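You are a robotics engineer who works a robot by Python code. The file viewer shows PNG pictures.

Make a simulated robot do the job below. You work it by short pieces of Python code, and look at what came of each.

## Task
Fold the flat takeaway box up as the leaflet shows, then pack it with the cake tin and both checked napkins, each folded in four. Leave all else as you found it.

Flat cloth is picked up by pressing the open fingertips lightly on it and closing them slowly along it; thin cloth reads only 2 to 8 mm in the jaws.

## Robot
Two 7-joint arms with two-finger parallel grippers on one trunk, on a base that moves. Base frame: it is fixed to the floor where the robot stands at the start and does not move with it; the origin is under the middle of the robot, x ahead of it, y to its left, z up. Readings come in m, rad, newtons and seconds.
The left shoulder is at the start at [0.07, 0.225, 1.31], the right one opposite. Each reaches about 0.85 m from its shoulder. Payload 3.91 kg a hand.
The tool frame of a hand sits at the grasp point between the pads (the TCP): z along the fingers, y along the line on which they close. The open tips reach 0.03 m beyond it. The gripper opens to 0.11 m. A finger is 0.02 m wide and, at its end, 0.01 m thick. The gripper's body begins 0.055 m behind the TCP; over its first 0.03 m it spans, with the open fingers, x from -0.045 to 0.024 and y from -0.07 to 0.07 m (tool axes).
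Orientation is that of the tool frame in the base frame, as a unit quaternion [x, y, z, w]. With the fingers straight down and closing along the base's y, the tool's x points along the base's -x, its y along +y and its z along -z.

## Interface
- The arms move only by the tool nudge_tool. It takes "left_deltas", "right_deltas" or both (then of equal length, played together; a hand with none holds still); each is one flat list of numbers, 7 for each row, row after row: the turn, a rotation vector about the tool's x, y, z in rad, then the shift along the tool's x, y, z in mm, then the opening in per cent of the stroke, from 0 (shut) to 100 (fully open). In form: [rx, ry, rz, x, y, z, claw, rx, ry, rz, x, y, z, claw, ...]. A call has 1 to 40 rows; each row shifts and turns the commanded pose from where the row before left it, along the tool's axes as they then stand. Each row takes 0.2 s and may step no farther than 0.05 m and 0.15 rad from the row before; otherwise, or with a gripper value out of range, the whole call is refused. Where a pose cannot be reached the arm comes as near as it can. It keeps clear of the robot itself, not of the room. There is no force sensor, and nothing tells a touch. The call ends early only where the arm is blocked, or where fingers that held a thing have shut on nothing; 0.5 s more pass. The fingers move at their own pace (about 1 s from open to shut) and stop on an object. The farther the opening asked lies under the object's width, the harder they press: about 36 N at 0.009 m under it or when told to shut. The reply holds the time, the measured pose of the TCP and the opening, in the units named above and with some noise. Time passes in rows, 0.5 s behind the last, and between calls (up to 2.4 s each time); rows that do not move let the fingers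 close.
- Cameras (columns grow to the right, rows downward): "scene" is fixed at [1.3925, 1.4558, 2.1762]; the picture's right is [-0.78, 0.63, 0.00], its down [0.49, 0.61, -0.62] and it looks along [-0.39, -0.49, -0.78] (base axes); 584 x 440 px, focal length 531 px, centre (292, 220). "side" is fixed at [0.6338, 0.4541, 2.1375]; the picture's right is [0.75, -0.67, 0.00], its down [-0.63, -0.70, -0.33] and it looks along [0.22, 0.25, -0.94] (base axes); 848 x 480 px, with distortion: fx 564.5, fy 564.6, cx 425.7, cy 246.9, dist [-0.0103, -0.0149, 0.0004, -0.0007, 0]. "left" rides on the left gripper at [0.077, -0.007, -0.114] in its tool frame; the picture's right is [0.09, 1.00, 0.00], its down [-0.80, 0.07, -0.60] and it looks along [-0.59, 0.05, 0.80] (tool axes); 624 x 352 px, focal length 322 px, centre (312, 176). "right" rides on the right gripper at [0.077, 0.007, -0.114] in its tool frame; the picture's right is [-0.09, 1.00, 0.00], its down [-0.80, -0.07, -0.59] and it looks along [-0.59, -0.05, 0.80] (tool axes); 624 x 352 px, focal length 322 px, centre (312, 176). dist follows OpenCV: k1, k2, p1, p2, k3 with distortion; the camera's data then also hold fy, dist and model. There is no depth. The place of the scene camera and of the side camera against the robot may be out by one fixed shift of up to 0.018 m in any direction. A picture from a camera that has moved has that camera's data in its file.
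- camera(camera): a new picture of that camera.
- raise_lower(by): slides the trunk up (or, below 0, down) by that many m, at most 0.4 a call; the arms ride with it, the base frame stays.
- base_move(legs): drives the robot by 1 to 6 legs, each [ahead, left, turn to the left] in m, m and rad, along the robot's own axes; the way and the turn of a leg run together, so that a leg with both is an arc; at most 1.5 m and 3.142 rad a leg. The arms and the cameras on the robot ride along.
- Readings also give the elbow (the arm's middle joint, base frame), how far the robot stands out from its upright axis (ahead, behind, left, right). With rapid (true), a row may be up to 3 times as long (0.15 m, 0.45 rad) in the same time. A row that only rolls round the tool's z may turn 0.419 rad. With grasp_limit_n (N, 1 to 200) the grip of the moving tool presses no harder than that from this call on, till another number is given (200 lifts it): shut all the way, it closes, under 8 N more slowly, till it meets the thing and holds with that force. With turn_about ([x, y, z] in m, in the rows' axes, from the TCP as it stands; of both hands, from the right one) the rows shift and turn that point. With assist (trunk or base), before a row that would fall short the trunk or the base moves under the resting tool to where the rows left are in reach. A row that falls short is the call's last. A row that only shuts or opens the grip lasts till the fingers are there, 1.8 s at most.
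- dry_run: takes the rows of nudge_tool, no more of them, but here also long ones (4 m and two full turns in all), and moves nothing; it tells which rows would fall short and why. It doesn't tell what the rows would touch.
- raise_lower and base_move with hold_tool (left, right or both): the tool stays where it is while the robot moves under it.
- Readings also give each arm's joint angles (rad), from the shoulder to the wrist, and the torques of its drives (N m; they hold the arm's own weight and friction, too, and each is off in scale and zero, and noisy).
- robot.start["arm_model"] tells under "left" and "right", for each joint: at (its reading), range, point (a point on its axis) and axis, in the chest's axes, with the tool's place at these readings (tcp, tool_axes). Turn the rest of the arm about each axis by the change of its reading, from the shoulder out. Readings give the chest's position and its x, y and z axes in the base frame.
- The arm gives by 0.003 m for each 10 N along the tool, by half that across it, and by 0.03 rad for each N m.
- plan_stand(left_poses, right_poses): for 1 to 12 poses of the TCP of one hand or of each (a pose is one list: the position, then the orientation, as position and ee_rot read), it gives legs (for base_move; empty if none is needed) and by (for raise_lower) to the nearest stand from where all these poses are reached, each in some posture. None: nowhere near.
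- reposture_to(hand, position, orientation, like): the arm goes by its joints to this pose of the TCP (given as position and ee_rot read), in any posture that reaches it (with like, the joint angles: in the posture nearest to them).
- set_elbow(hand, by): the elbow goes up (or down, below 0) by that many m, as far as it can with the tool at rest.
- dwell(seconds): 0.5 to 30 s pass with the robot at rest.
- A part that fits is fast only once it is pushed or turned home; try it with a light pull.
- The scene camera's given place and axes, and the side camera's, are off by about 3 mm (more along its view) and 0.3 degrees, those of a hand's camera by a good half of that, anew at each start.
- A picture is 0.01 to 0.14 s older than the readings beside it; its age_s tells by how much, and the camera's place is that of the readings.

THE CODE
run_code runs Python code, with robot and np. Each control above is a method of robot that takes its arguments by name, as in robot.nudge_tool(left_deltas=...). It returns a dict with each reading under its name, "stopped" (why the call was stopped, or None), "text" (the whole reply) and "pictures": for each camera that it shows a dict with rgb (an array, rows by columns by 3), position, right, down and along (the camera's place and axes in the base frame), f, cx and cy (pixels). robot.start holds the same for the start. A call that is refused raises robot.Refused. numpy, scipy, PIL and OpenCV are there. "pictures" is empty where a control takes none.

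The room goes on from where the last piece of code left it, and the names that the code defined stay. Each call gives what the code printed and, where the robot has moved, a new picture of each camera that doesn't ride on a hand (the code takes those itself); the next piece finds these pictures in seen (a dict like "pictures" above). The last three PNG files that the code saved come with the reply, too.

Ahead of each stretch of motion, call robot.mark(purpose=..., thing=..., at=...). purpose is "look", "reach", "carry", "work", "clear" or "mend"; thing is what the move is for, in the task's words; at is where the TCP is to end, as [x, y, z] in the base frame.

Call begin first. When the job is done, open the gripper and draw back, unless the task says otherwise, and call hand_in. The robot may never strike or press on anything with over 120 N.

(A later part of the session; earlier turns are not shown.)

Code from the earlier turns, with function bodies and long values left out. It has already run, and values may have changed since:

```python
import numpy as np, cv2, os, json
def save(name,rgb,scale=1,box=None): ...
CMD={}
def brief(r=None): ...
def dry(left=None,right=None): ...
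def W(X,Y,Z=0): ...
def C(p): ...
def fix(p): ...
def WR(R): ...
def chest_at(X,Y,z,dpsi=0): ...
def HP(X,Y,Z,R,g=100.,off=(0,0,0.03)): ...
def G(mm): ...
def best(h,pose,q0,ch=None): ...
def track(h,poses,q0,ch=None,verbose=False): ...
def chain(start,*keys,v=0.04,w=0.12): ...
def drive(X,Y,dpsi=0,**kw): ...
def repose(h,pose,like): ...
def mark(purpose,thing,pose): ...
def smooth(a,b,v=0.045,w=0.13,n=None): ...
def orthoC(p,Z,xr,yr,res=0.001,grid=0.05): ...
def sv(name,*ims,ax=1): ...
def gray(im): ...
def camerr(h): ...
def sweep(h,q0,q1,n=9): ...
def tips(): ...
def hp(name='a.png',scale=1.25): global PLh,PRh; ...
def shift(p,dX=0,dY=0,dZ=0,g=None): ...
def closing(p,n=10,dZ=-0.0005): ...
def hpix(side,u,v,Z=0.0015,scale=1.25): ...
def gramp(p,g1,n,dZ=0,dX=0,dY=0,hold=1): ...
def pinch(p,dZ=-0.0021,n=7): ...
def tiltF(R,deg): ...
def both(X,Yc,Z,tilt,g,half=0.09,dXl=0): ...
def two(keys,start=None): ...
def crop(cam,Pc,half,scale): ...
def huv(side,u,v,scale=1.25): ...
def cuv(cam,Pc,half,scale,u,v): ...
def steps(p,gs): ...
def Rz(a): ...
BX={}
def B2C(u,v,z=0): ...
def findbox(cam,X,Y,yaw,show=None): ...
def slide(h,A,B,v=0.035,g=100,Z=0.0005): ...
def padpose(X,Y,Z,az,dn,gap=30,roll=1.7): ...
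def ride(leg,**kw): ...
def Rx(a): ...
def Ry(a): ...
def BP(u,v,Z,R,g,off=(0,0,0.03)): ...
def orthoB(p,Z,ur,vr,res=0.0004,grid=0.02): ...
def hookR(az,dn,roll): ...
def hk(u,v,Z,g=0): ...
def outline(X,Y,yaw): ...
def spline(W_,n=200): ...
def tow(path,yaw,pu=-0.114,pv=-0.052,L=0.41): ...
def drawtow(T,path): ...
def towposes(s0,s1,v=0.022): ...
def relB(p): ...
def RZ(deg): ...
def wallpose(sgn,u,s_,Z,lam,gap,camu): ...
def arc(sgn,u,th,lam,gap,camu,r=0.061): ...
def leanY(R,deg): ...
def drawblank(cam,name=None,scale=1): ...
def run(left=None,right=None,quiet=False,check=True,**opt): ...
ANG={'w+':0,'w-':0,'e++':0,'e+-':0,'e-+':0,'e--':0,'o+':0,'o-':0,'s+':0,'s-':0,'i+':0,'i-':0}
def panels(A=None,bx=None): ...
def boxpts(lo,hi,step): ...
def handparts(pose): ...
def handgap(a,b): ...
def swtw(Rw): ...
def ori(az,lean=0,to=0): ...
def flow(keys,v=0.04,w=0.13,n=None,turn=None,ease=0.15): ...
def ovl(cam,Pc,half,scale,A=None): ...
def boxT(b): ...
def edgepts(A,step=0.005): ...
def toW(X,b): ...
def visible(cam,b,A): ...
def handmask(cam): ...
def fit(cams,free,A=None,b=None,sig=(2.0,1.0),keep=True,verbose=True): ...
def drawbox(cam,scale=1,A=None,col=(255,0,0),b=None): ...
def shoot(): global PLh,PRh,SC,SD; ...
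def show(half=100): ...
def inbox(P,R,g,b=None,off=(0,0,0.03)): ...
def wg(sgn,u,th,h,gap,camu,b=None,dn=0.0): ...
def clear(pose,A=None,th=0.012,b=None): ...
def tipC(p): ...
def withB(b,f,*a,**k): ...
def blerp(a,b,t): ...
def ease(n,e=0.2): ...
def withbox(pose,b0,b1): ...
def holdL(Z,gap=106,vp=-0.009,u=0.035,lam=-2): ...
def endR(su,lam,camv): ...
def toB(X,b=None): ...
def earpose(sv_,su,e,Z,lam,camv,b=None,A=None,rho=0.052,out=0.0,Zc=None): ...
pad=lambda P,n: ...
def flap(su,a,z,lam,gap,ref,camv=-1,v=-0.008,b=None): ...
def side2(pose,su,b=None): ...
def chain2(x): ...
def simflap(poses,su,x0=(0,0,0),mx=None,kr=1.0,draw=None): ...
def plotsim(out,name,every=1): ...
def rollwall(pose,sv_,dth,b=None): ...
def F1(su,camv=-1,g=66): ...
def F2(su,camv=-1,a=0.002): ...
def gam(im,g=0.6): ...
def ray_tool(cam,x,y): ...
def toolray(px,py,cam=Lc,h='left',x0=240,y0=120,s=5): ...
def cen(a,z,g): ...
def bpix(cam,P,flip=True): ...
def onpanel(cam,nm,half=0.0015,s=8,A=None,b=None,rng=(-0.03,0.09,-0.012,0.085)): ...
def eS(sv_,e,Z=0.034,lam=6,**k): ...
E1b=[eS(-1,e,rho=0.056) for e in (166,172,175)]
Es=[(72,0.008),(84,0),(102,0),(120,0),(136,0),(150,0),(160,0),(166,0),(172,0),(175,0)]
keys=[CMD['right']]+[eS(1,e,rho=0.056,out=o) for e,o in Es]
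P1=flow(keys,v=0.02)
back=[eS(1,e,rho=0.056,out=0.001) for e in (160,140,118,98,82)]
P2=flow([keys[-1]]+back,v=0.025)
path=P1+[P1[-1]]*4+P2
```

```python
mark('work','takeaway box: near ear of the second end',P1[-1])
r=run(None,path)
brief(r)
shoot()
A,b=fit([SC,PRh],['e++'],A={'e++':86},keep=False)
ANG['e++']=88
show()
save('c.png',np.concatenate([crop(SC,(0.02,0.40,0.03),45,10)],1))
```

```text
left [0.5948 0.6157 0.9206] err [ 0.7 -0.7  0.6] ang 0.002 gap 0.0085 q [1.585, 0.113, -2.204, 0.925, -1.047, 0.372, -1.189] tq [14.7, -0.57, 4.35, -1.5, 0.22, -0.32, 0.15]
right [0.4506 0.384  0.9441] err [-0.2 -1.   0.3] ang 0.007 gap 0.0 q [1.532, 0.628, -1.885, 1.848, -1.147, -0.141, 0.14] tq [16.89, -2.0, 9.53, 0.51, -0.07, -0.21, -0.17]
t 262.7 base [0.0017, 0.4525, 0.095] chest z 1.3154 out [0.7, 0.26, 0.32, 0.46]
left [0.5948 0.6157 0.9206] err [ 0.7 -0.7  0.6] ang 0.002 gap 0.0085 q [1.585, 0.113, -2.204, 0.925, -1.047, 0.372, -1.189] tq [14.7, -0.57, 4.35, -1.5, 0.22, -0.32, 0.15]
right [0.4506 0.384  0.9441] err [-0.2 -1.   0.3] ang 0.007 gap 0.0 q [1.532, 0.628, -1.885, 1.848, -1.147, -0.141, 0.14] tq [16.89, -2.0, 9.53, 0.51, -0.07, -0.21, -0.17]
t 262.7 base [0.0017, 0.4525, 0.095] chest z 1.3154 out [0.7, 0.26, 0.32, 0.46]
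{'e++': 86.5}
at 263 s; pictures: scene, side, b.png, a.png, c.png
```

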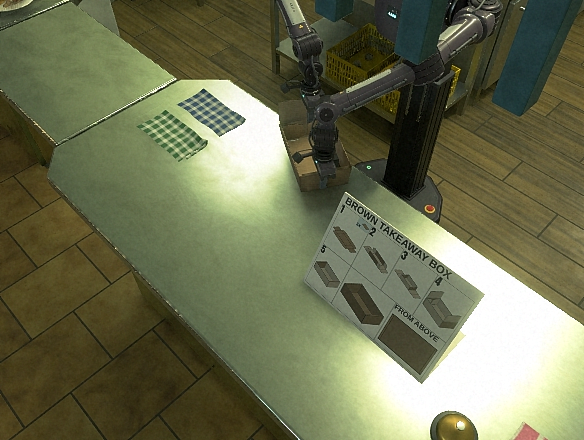

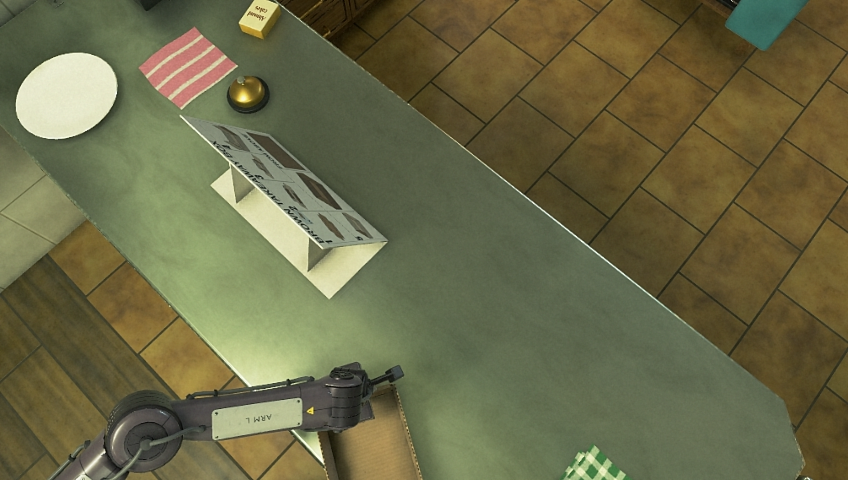

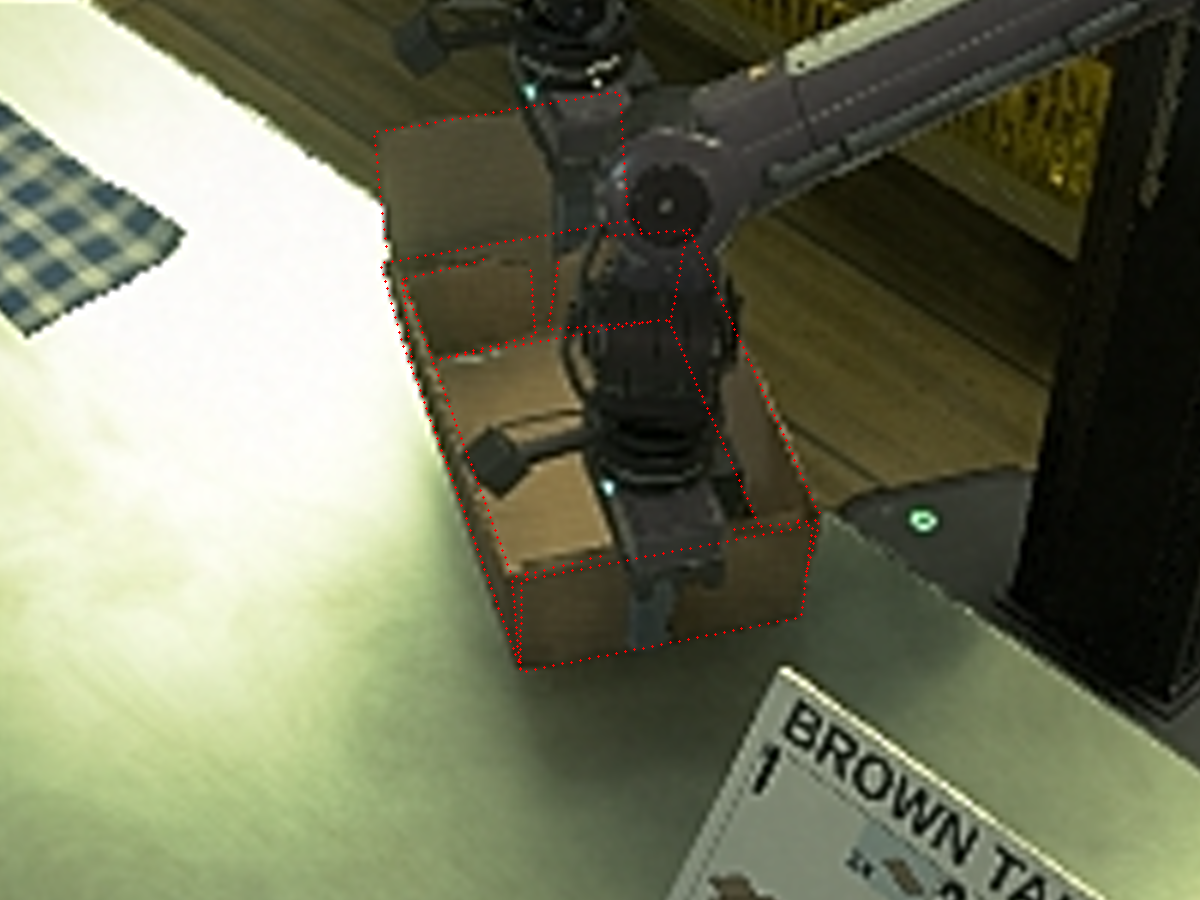

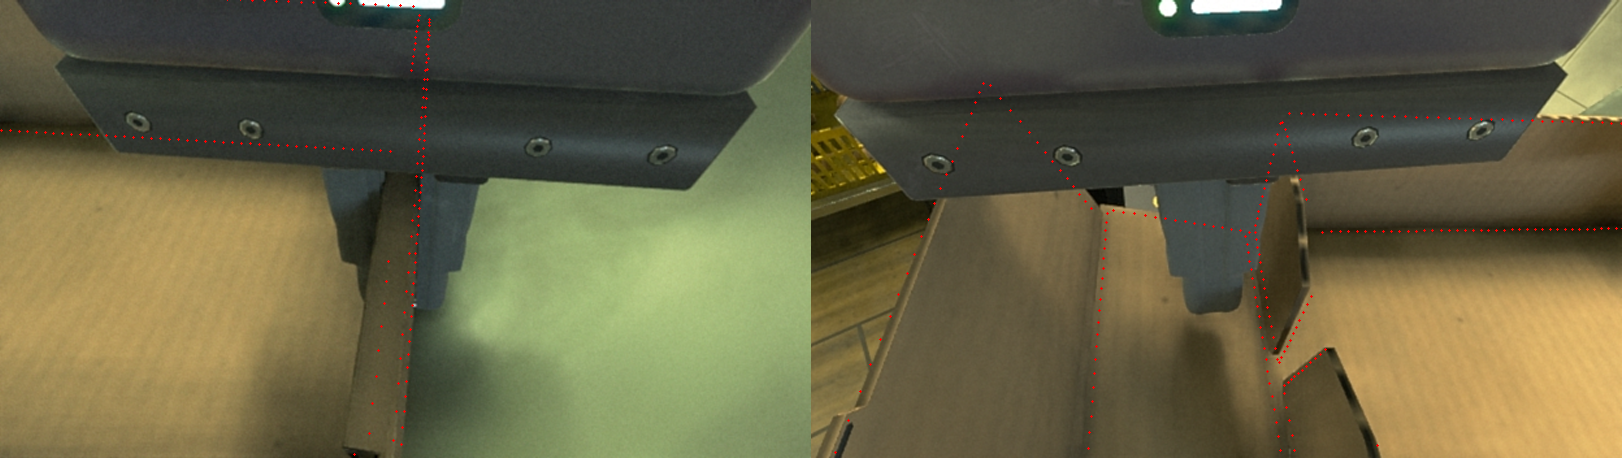

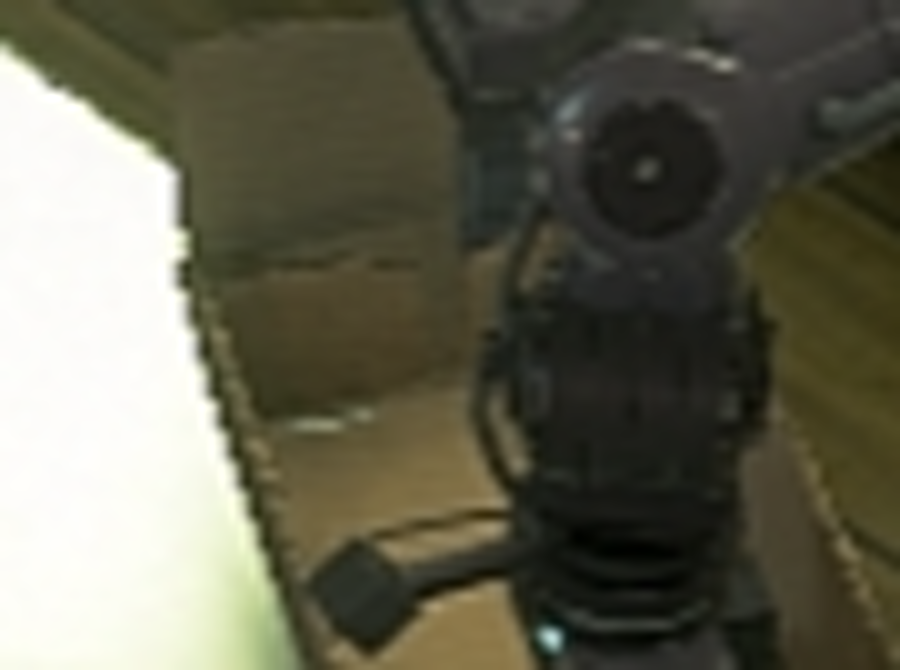

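```python
def cenP(a,z,lam,g,v=-0.008): return inbox([v,0.123+a,z],endR(1,lam,-1),g)
K0=[CMD['right'],cenP(0.030,0.075,10,0,0.02),cenP(0.075,0.122,25,5,0.005),flap(1,0.130,0.090,44,35,'out'),flap(1,0.112,0.066,58,62,'in')]
K1=[flap(1,a,z,60,66,'in') for a,z in [(0.084,0.062),(0.055,0.083),(0.025,0.099),(-0.003,0.108)]]+[flap(1,0.003,0.057,60,66,'out')]
Pa=flow(K0+K1,v=0.03)
print(len(Pa))
for p in Pa: print(np.round(toB(np.array([C(p[0]+p[1][:,2]*0.03)]))[0]-[0,0.123,0],3),round(p[2]),clear(p,th=0.012),'|',round(handgap(CMD['left'],p),3))
print(dry(None,Pa))
Pf=flow([K0[-1]]+K1+F2(1)[1:6],v=0.012)
out=simflap(Pf,1,(15,27,27),(40,61,61))
plotsim(out,'a.png',max(1,len(out)//20+1))
```

```text
17
[0.026 0.023 0.044] 0 f-:e++ 8 | 0.137
[0.022 0.026 0.063] 0  | 0.143
[0.018 0.036 0.087] 0  | 0.163
[0.011 0.055 0.111] 2  | 0.199
[0.005 0.075 0.122] 5  | 0.234
[-0.001  0.092  0.119] 11  | 0.253
[-0.006  0.108  0.111] 22  | 0.265
[-0.008  0.118  0.1  ] 33  | 0.272
[-0.008  0.125  0.072] 45 f-:i+ 6 | 0.277
[-0.008  0.128  0.043] 55 f-:i+ 11 | 0.281
[-0.008  0.11   0.034] 60 f-:i+ -1 | 0.264
[-0.008  0.086  0.042] 60 f-:i+ -1 | 0.239
[-0.008  0.064  0.059] 60 f+:s+ 7 f+:i+ 2 | 0.216
[-0.008  0.04   0.071] 60 f+:s+ 12 f+:i+ -1 | 0.192
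[-0.008  0.015  0.079] 60 f+:i+ -1 body:i+ 3 | 0.167
[-0.008 -0.004  0.084] 60 f+:i+ -0 body:i+ -1 | 0.148
[-0.008 -0.014  0.086] 60 f+:e++ 7 f+:e-+ 5 f+:i+ 9 body:i+ 0 | 0.139
every row is in reach
at 263 s; pictures: scene, side, a.png
```

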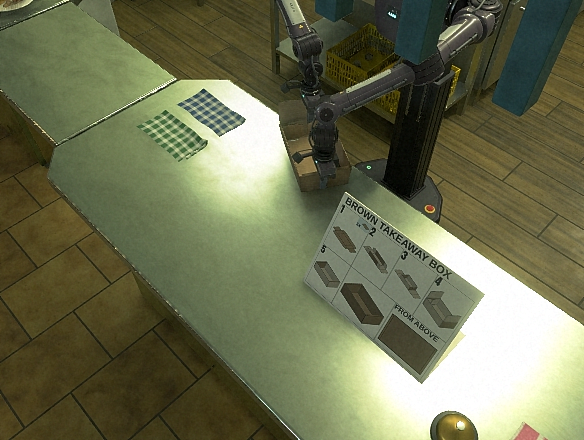

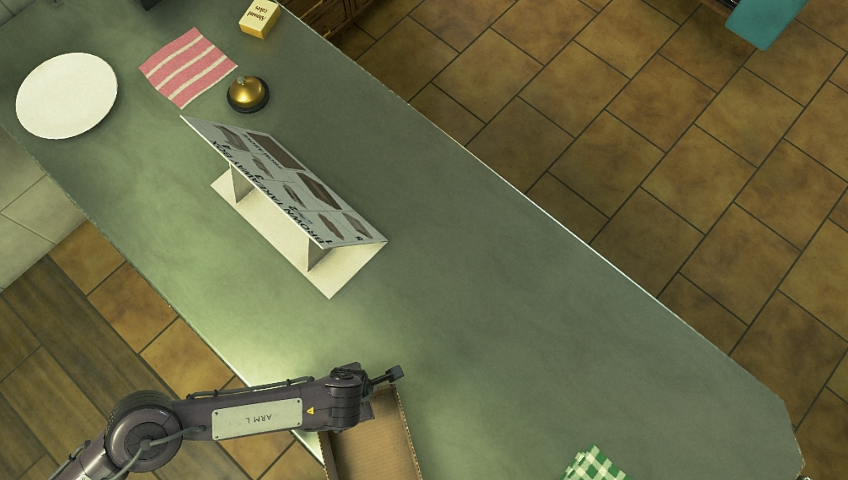

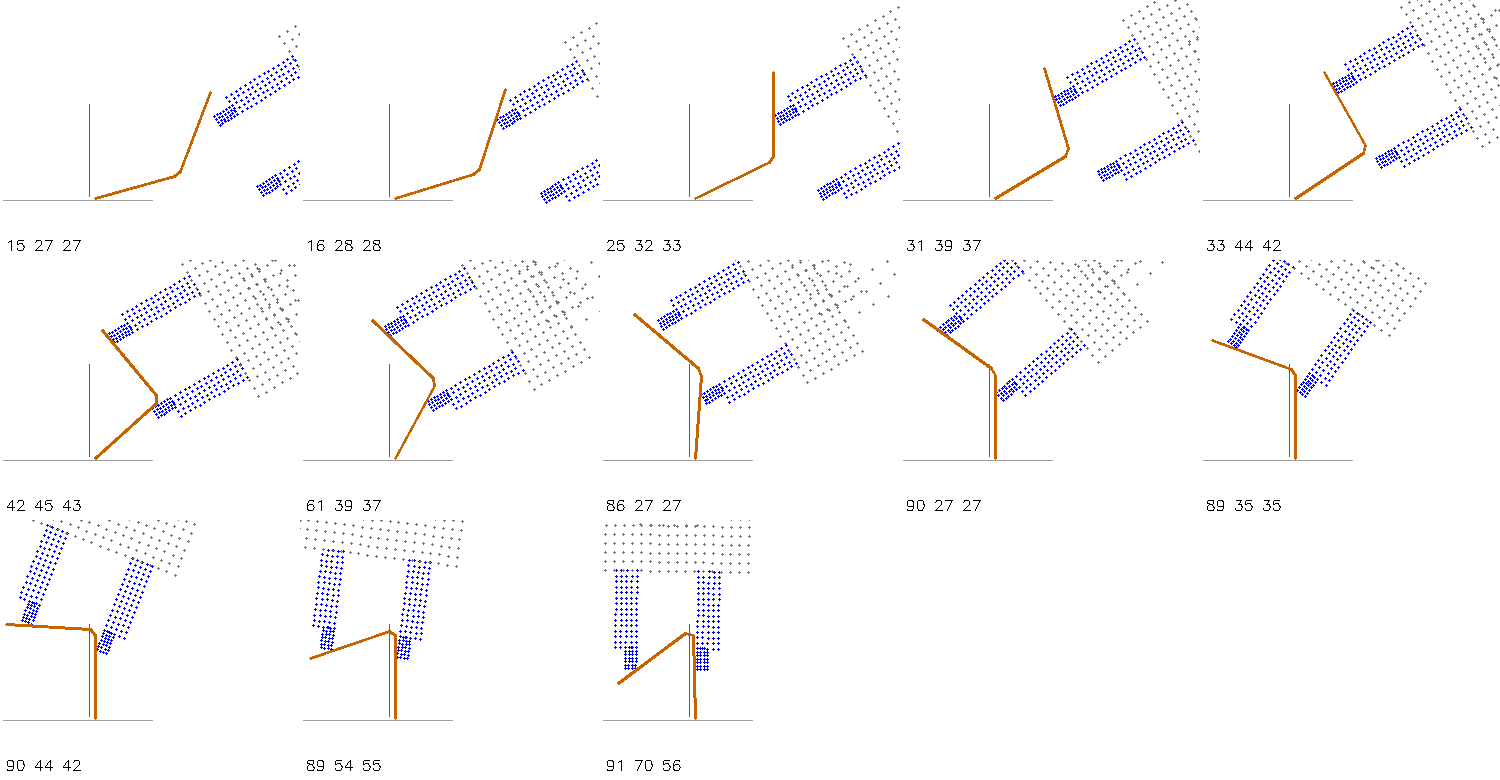

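```python
K0=[CMD['right'],cenP(0.030,0.075,10,0,0.02),cenP(0.075,0.122,25,5,0.005),flap(1,0.134,0.088,44,35,'out'),flap(1,0.114,0.062,58,62,'in')]
K1=[flap(1,a,z,60,66,'in') for a,z in [(0.080,0.058),(0.052,0.078),(0.024,0.095),(0.012,0.101)]]
Pa=flow(K0+K1,v=0.028)
for p in Pa[6:11]: print(clear(p,th=0.012))
mark('reach','takeaway box: second end wall',Pa[9])
k=next(i for i,p in enumerate(Pa) if p[2]>=55)
print(len(Pa),k)
mark('work','takeaway box: raise the second end wall',Pa[-1])
r=run(None,Pa)
shoot()
ANG.update({'o+':50,'s+':38,'i+':38})
fit([SC,PRh],['o+','s+','i+'],sig=(3.0,2.0,1.0))
show()
```

```text
f-:i+ 9

f-:i+ 11
16 10
left [0.5953 0.6166 0.9206] err [1.2 0.2 0.6] ang 0.003 gap 0.0085 q [1.578, 0.112, -2.208, 0.915, -1.044, 0.374, -1.192] tq [14.1, -2.15, 4.72, -1.4, 0.48, 0.67, 0.09]
right [0.4716 0.3427 0.9678] err [-0.6 -1.8  0.4] ang 0.007 gap 0.067 q [1.26, 1.265, -2.0, 1.983, 0.007, 0.164, -0.534] tq [12.96, -0.29, 9.58, 3.11, 1.68, 0.25, -0.09]
t 266.4 base [0.0017, 0.4525, 0.095] chest z 1.3177 out [0.7, 0.26, 0.32, 0.58]
{'o+': 40.4, 's+': 185.9, 'i+': -104.5}
at 266 s; pictures: scene, side, b.png, c.png, a.png
```

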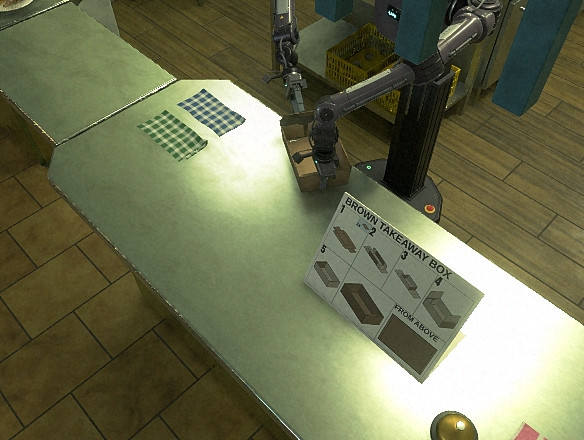

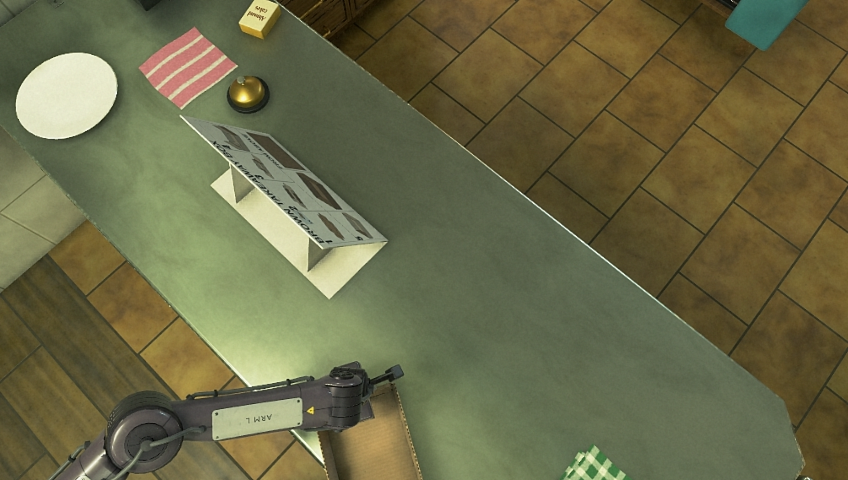

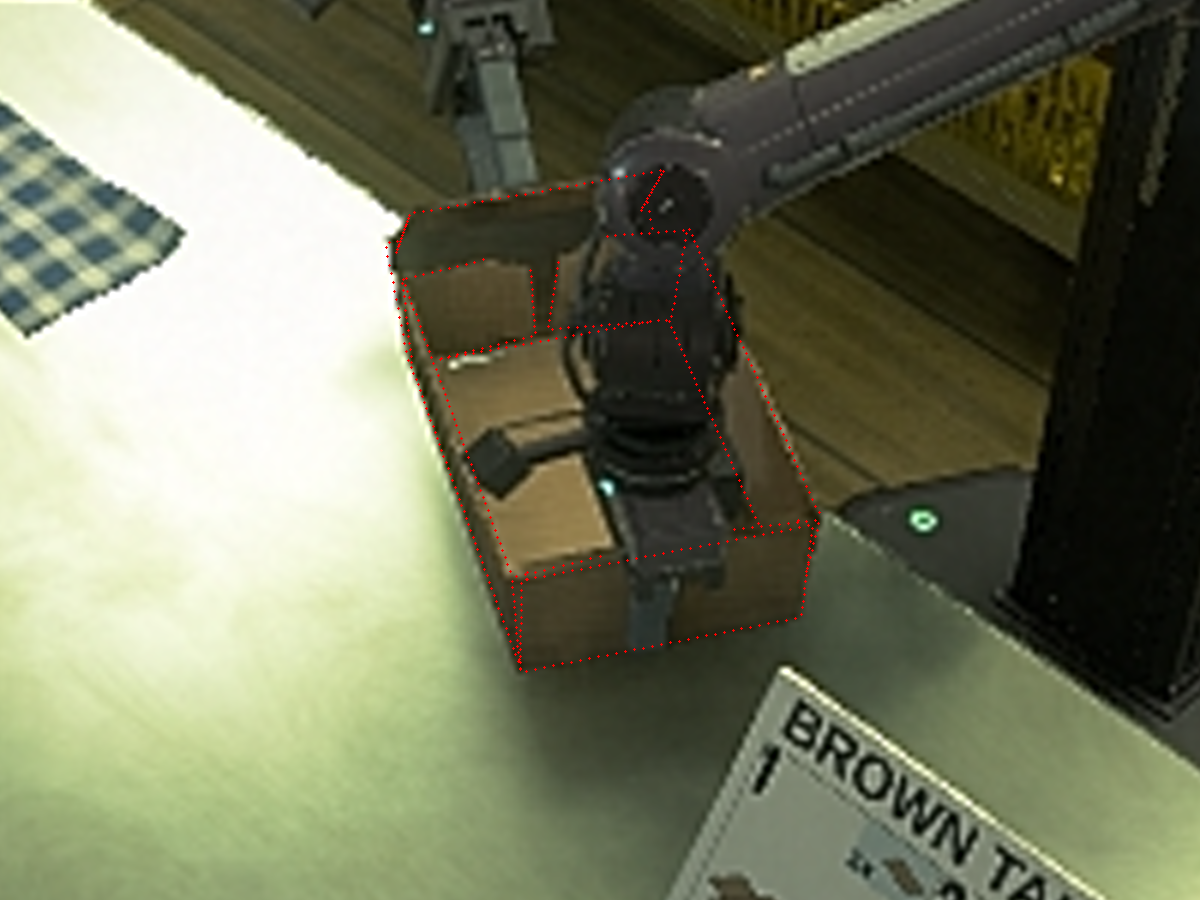

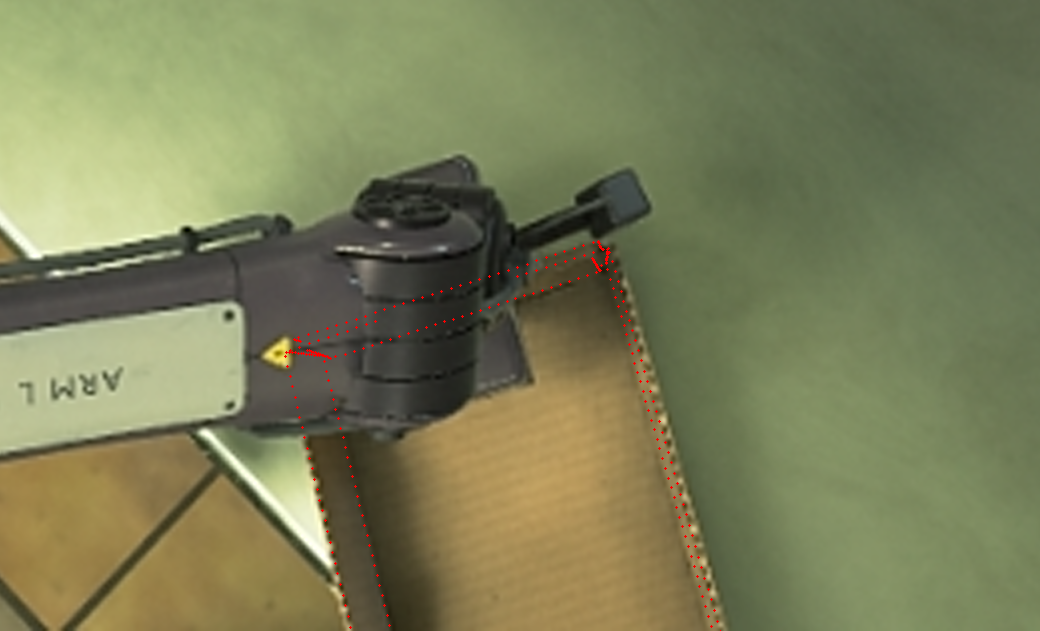

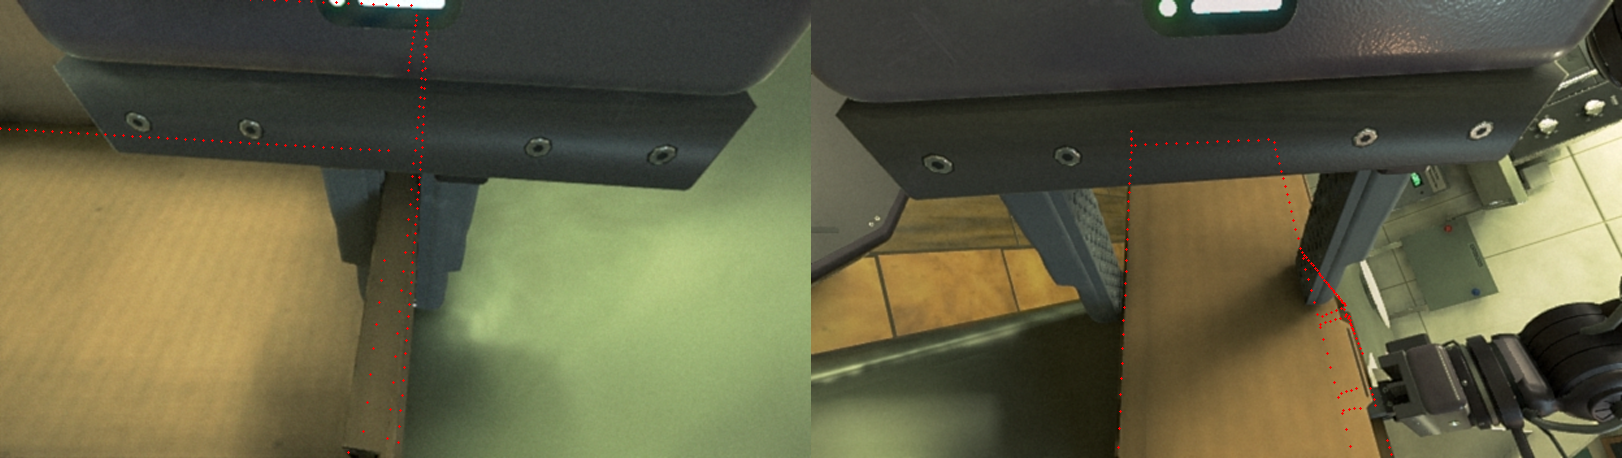

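```python
ANG.update({'o+':47,'s+':41,'i+':41})
K=[CMD['right'],flap(1,-0.008,0.108,60,66,'in'),flap(1,0.003,0.057,60,66,'out')]+F2(1)[1:4]
Pb=flow(K,v=0.018,w=0.12)
print(len(Pb),[round(handgap(CMD['left'],p),3) for p in Pb])
mark('work','takeaway box: stand the second end wall and turn its inner wall over',Pb[-1])
r=run(None,Pb)
shoot()
ANG.update({'o+':89,'s+':48,'i+':48})
fit([SC,PRh],['i+'],sig=(3.0,2.0,1.0))
show()
```

```text
12 [np.float64(0.175), np.float64(0.161), np.float64(0.145), np.float64(0.137), np.float64(0.13), np.float64(0.124), np.float64(0.119), np.float64(0.116), np.float64(0.113), np.float64(0.11), np.float64(0.107), np.float64(0.104)]
left [0.5949 0.6162 0.9206] err [ 0.8 -0.2  0.6] ang 0.002 gap 0.0085 q [1.576, 0.11, -2.208, 0.915, -1.042, 0.372, -1.192] tq [14.32, -2.22, 4.18, -2.06, -0.24, 0.44, -0.03]
right [0.5017 0.4104 0.9771] err [-0.5 -0.7 -0. ] ang 0.007 gap 0.06 q [1.63, 0.639, -1.937, 1.782, -0.951, -0.051, 0.068] tq [16.84, -2.22, 8.84, -0.6, 0.45, -0.31, -0.21]
t 269.8 base [0.0017, 0.4525, 0.095] chest z 1.3197 out [0.7, 0.26, 0.32, 0.46]
{'i+': 61.4}
at 270 s; pictures: scene, side, b.png, c.png, a.png
```

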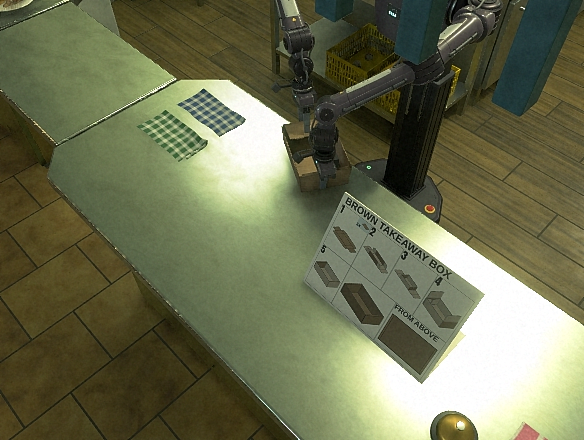

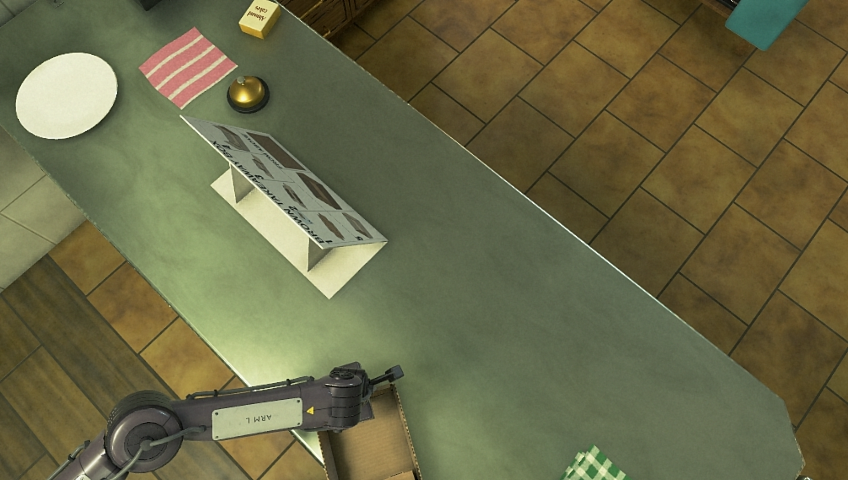

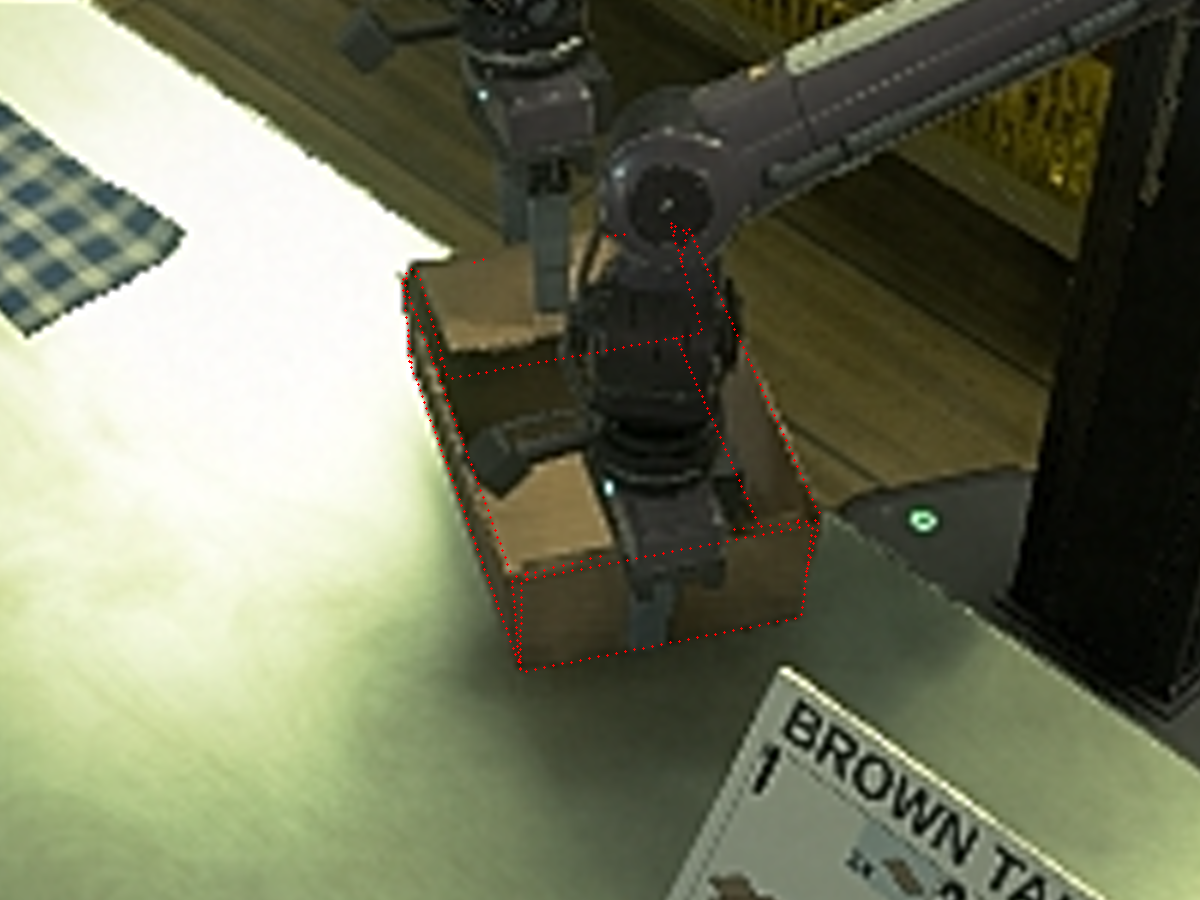

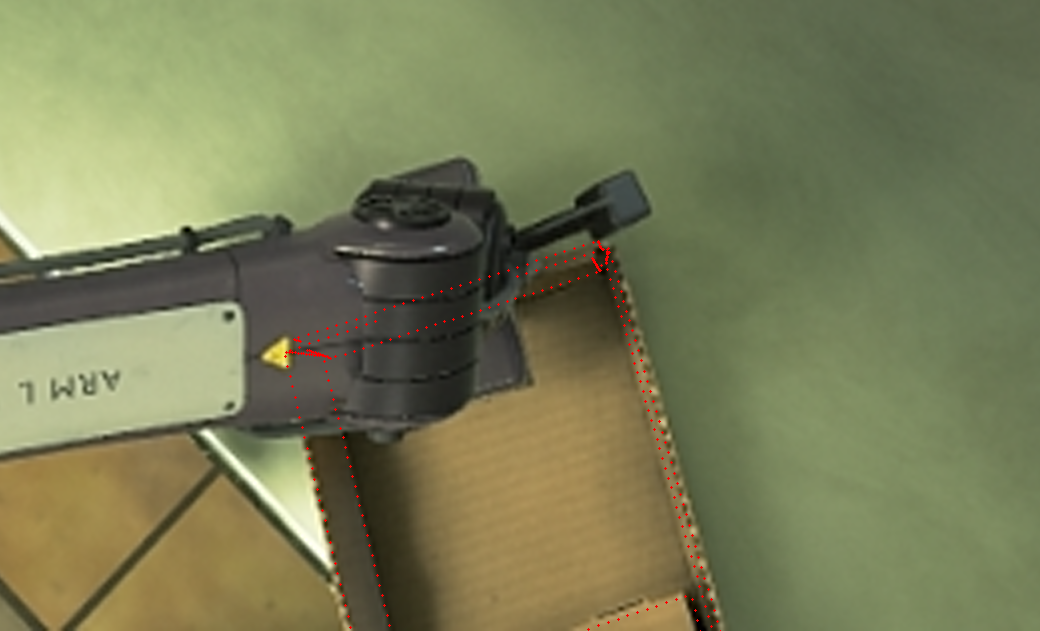

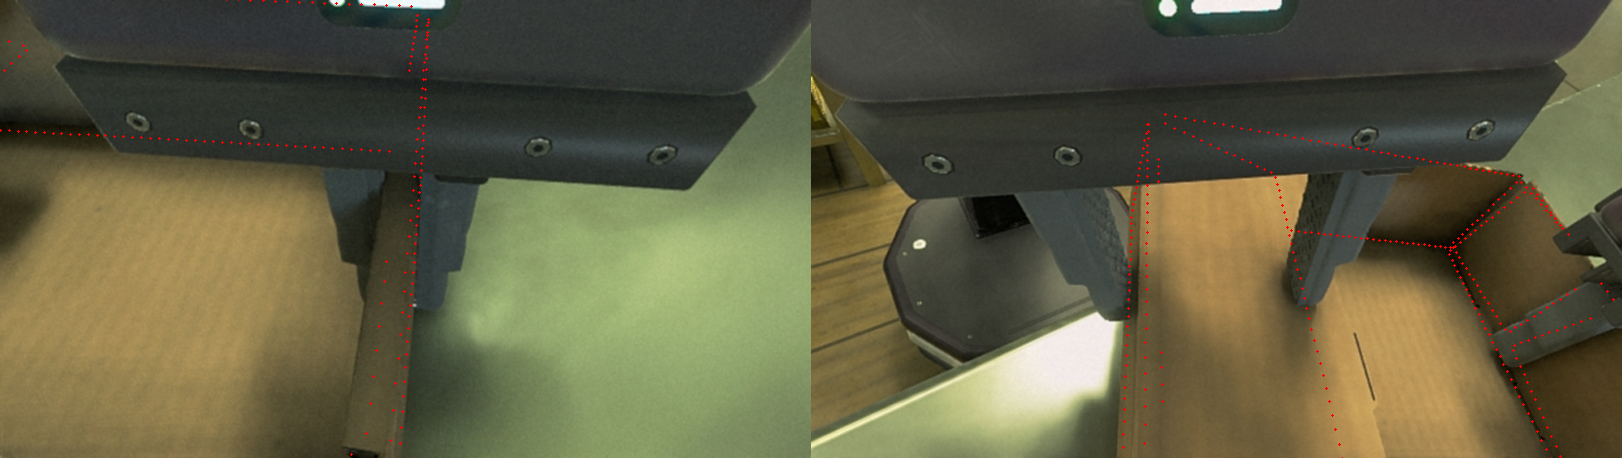

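```python
K=[CMD['right']]+F2(1)[4:6]+[flap(1,0.002,0.030,0,45,'out')]
Pc=flow(K,v=0.010,w=0.08)
print(len(Pc),[round(float(handgap(CMD['left'],p)),3) for p in Pc])
mark('work','takeaway box: fold the second inner wall down',Pc[-1])
r=run(None,Pc)
shoot()
ANG.update({'o+':90,'s+':75,'i+':65})
show()
```

```text
7 [0.099, 0.092, 0.087, 0.082, 0.079, 0.081, 0.083]
left [0.5948 0.6159 0.9206] err [ 0.7 -0.5  0.6] ang 0.001 gap 0.0085 q [1.576, 0.11, -2.206, 0.918, -1.04, 0.37, -1.189] tq [14.55, -1.41, 3.92, -2.44, -0.23, 0.29, -0.06]
right [0.5029 0.4134 0.9404] err [-0.1  0.6  0.4] ang 0.006 gap 0.045 q [1.6, 0.36, -1.991, 1.52, -1.159, 0.037, 0.112] tq [18.12, -0.63, 7.57, -0.61, -0.52, -0.18, -0.14]
t 271.7 base [0.0017, 0.4525, 0.095] chest z 1.3196 out [0.7, 0.26, 0.32, 0.39]
at 272 s; pictures: scene, side, b.png, c.png, a.png
```

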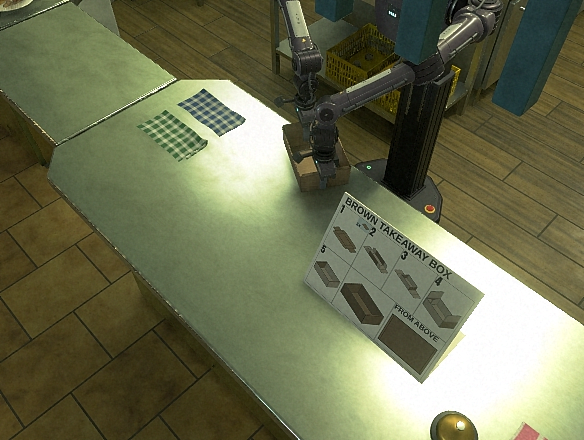

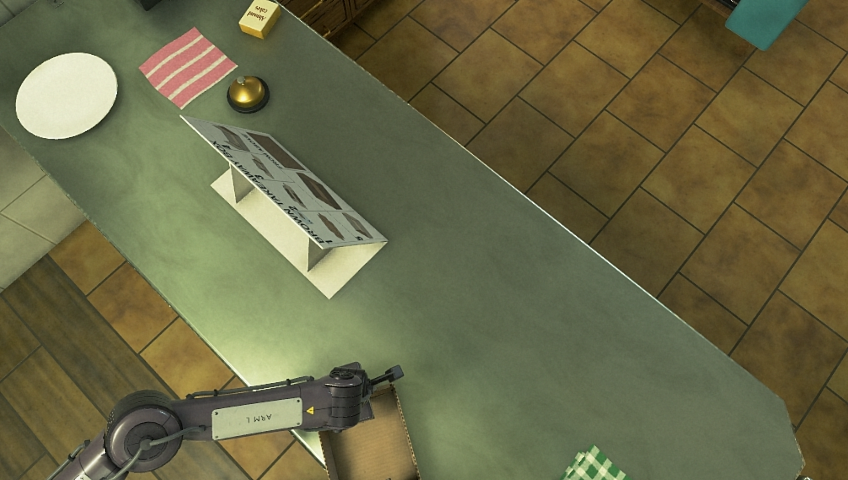

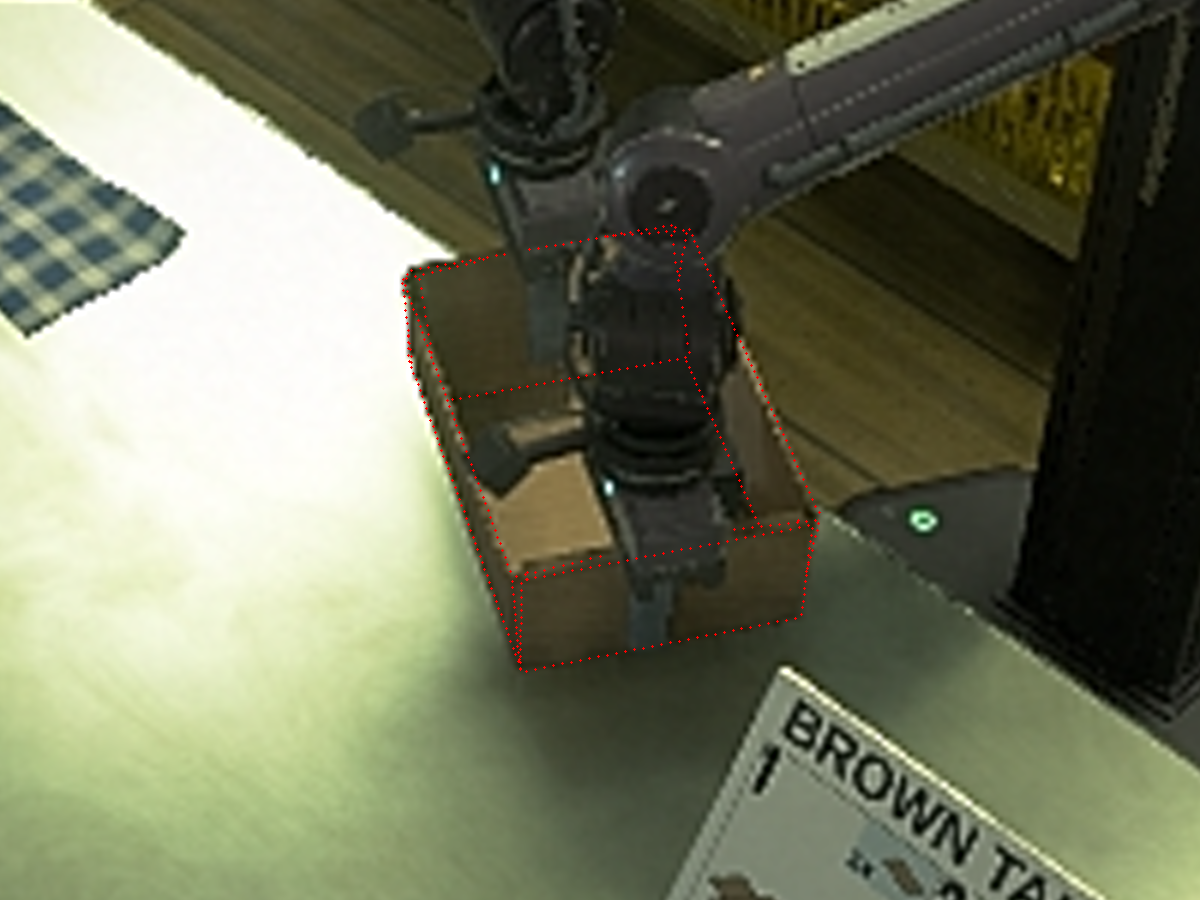

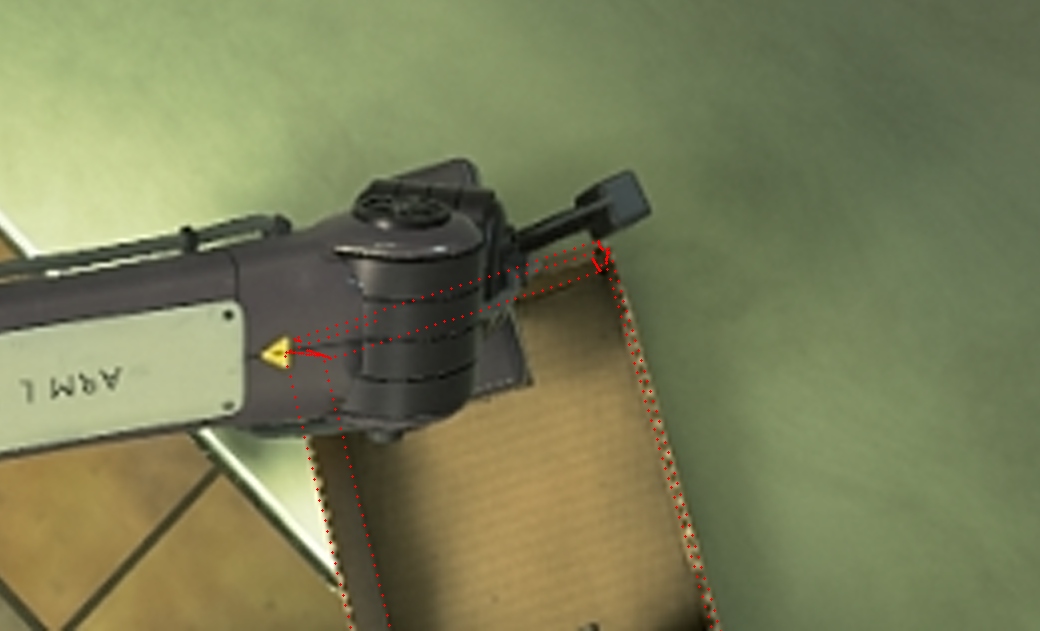

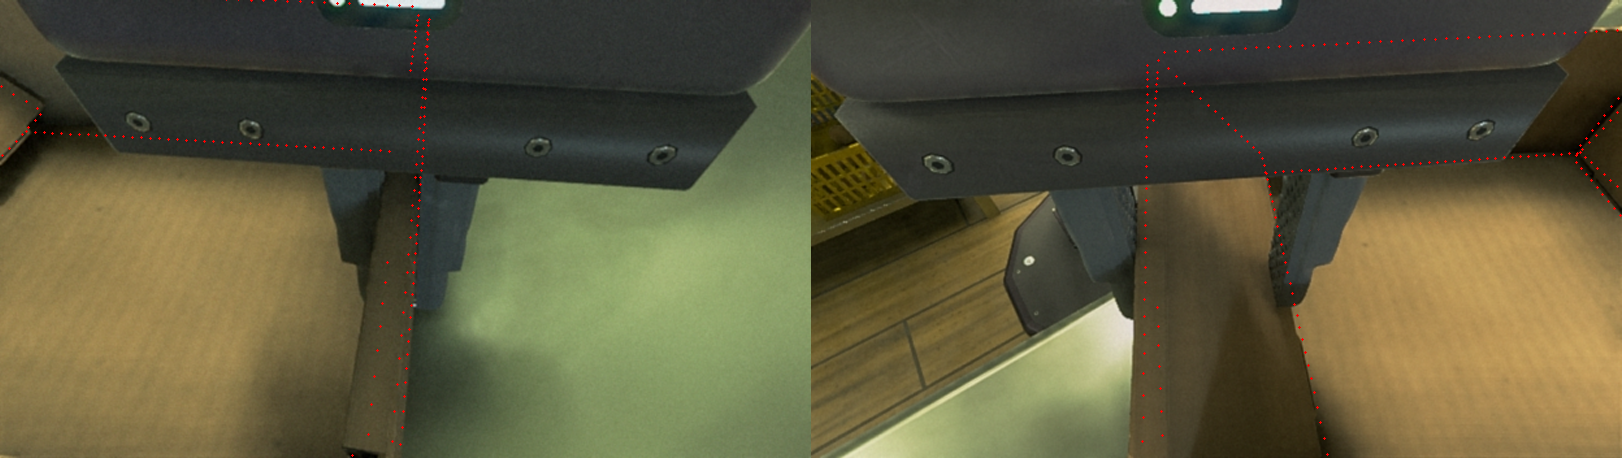

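```python
def cenp(a,z,g): return inbox([-0.008,0.123+a,z],endR(1,0,-1),g)
seq=[(0.024,41),(0.018,38),(0.013,36),(0.010,34),(0.009,31),(0.009,26),(0.009,21),(0.009,16),(0.009,12),(0.009,7),(0.009,4)]
Pd=[cenp(min(-0.0037,0.002-g/2000),z,g) for z,g in seq]
Pd[-1]=cenp(-0.0035,0.009,4)
Pd+= [Pd[-1]]
mark('work','takeaway box: press the second inner wall out against the ears',Pd[-1])
r=run(None,Pd)
shoot()
ANG.update({'o+':90,'s+':90,'i+':90,'e++':90,'e-+':90})
show()
```

```text
left [0.5948 0.6158 0.9206] err [ 0.7 -0.6  0.6] ang 0.002 gap 0.0085 q [1.583, 0.113, -2.204, 0.925, -1.045, 0.37, -1.189] tq [14.46, -0.65, 3.97, -2.29, -0.02, -0.12, 0.08]
right [0.496  0.3974 0.921 ] err [-0.   0.1  2. ] ang 0.007 gap 0.009 q [1.593, 0.393, -2.037, 1.548, -1.112, 0.024, 0.11] tq [16.02, -2.14, 6.91, -0.85, -0.36, -0.22, -0.14]
t 274.2 base [0.0017, 0.4525, 0.093] chest z 1.316 out [0.7, 0.26, 0.32, 0.4]
at 274 s; pictures: scene, side, b.png, c.png, a.png
```

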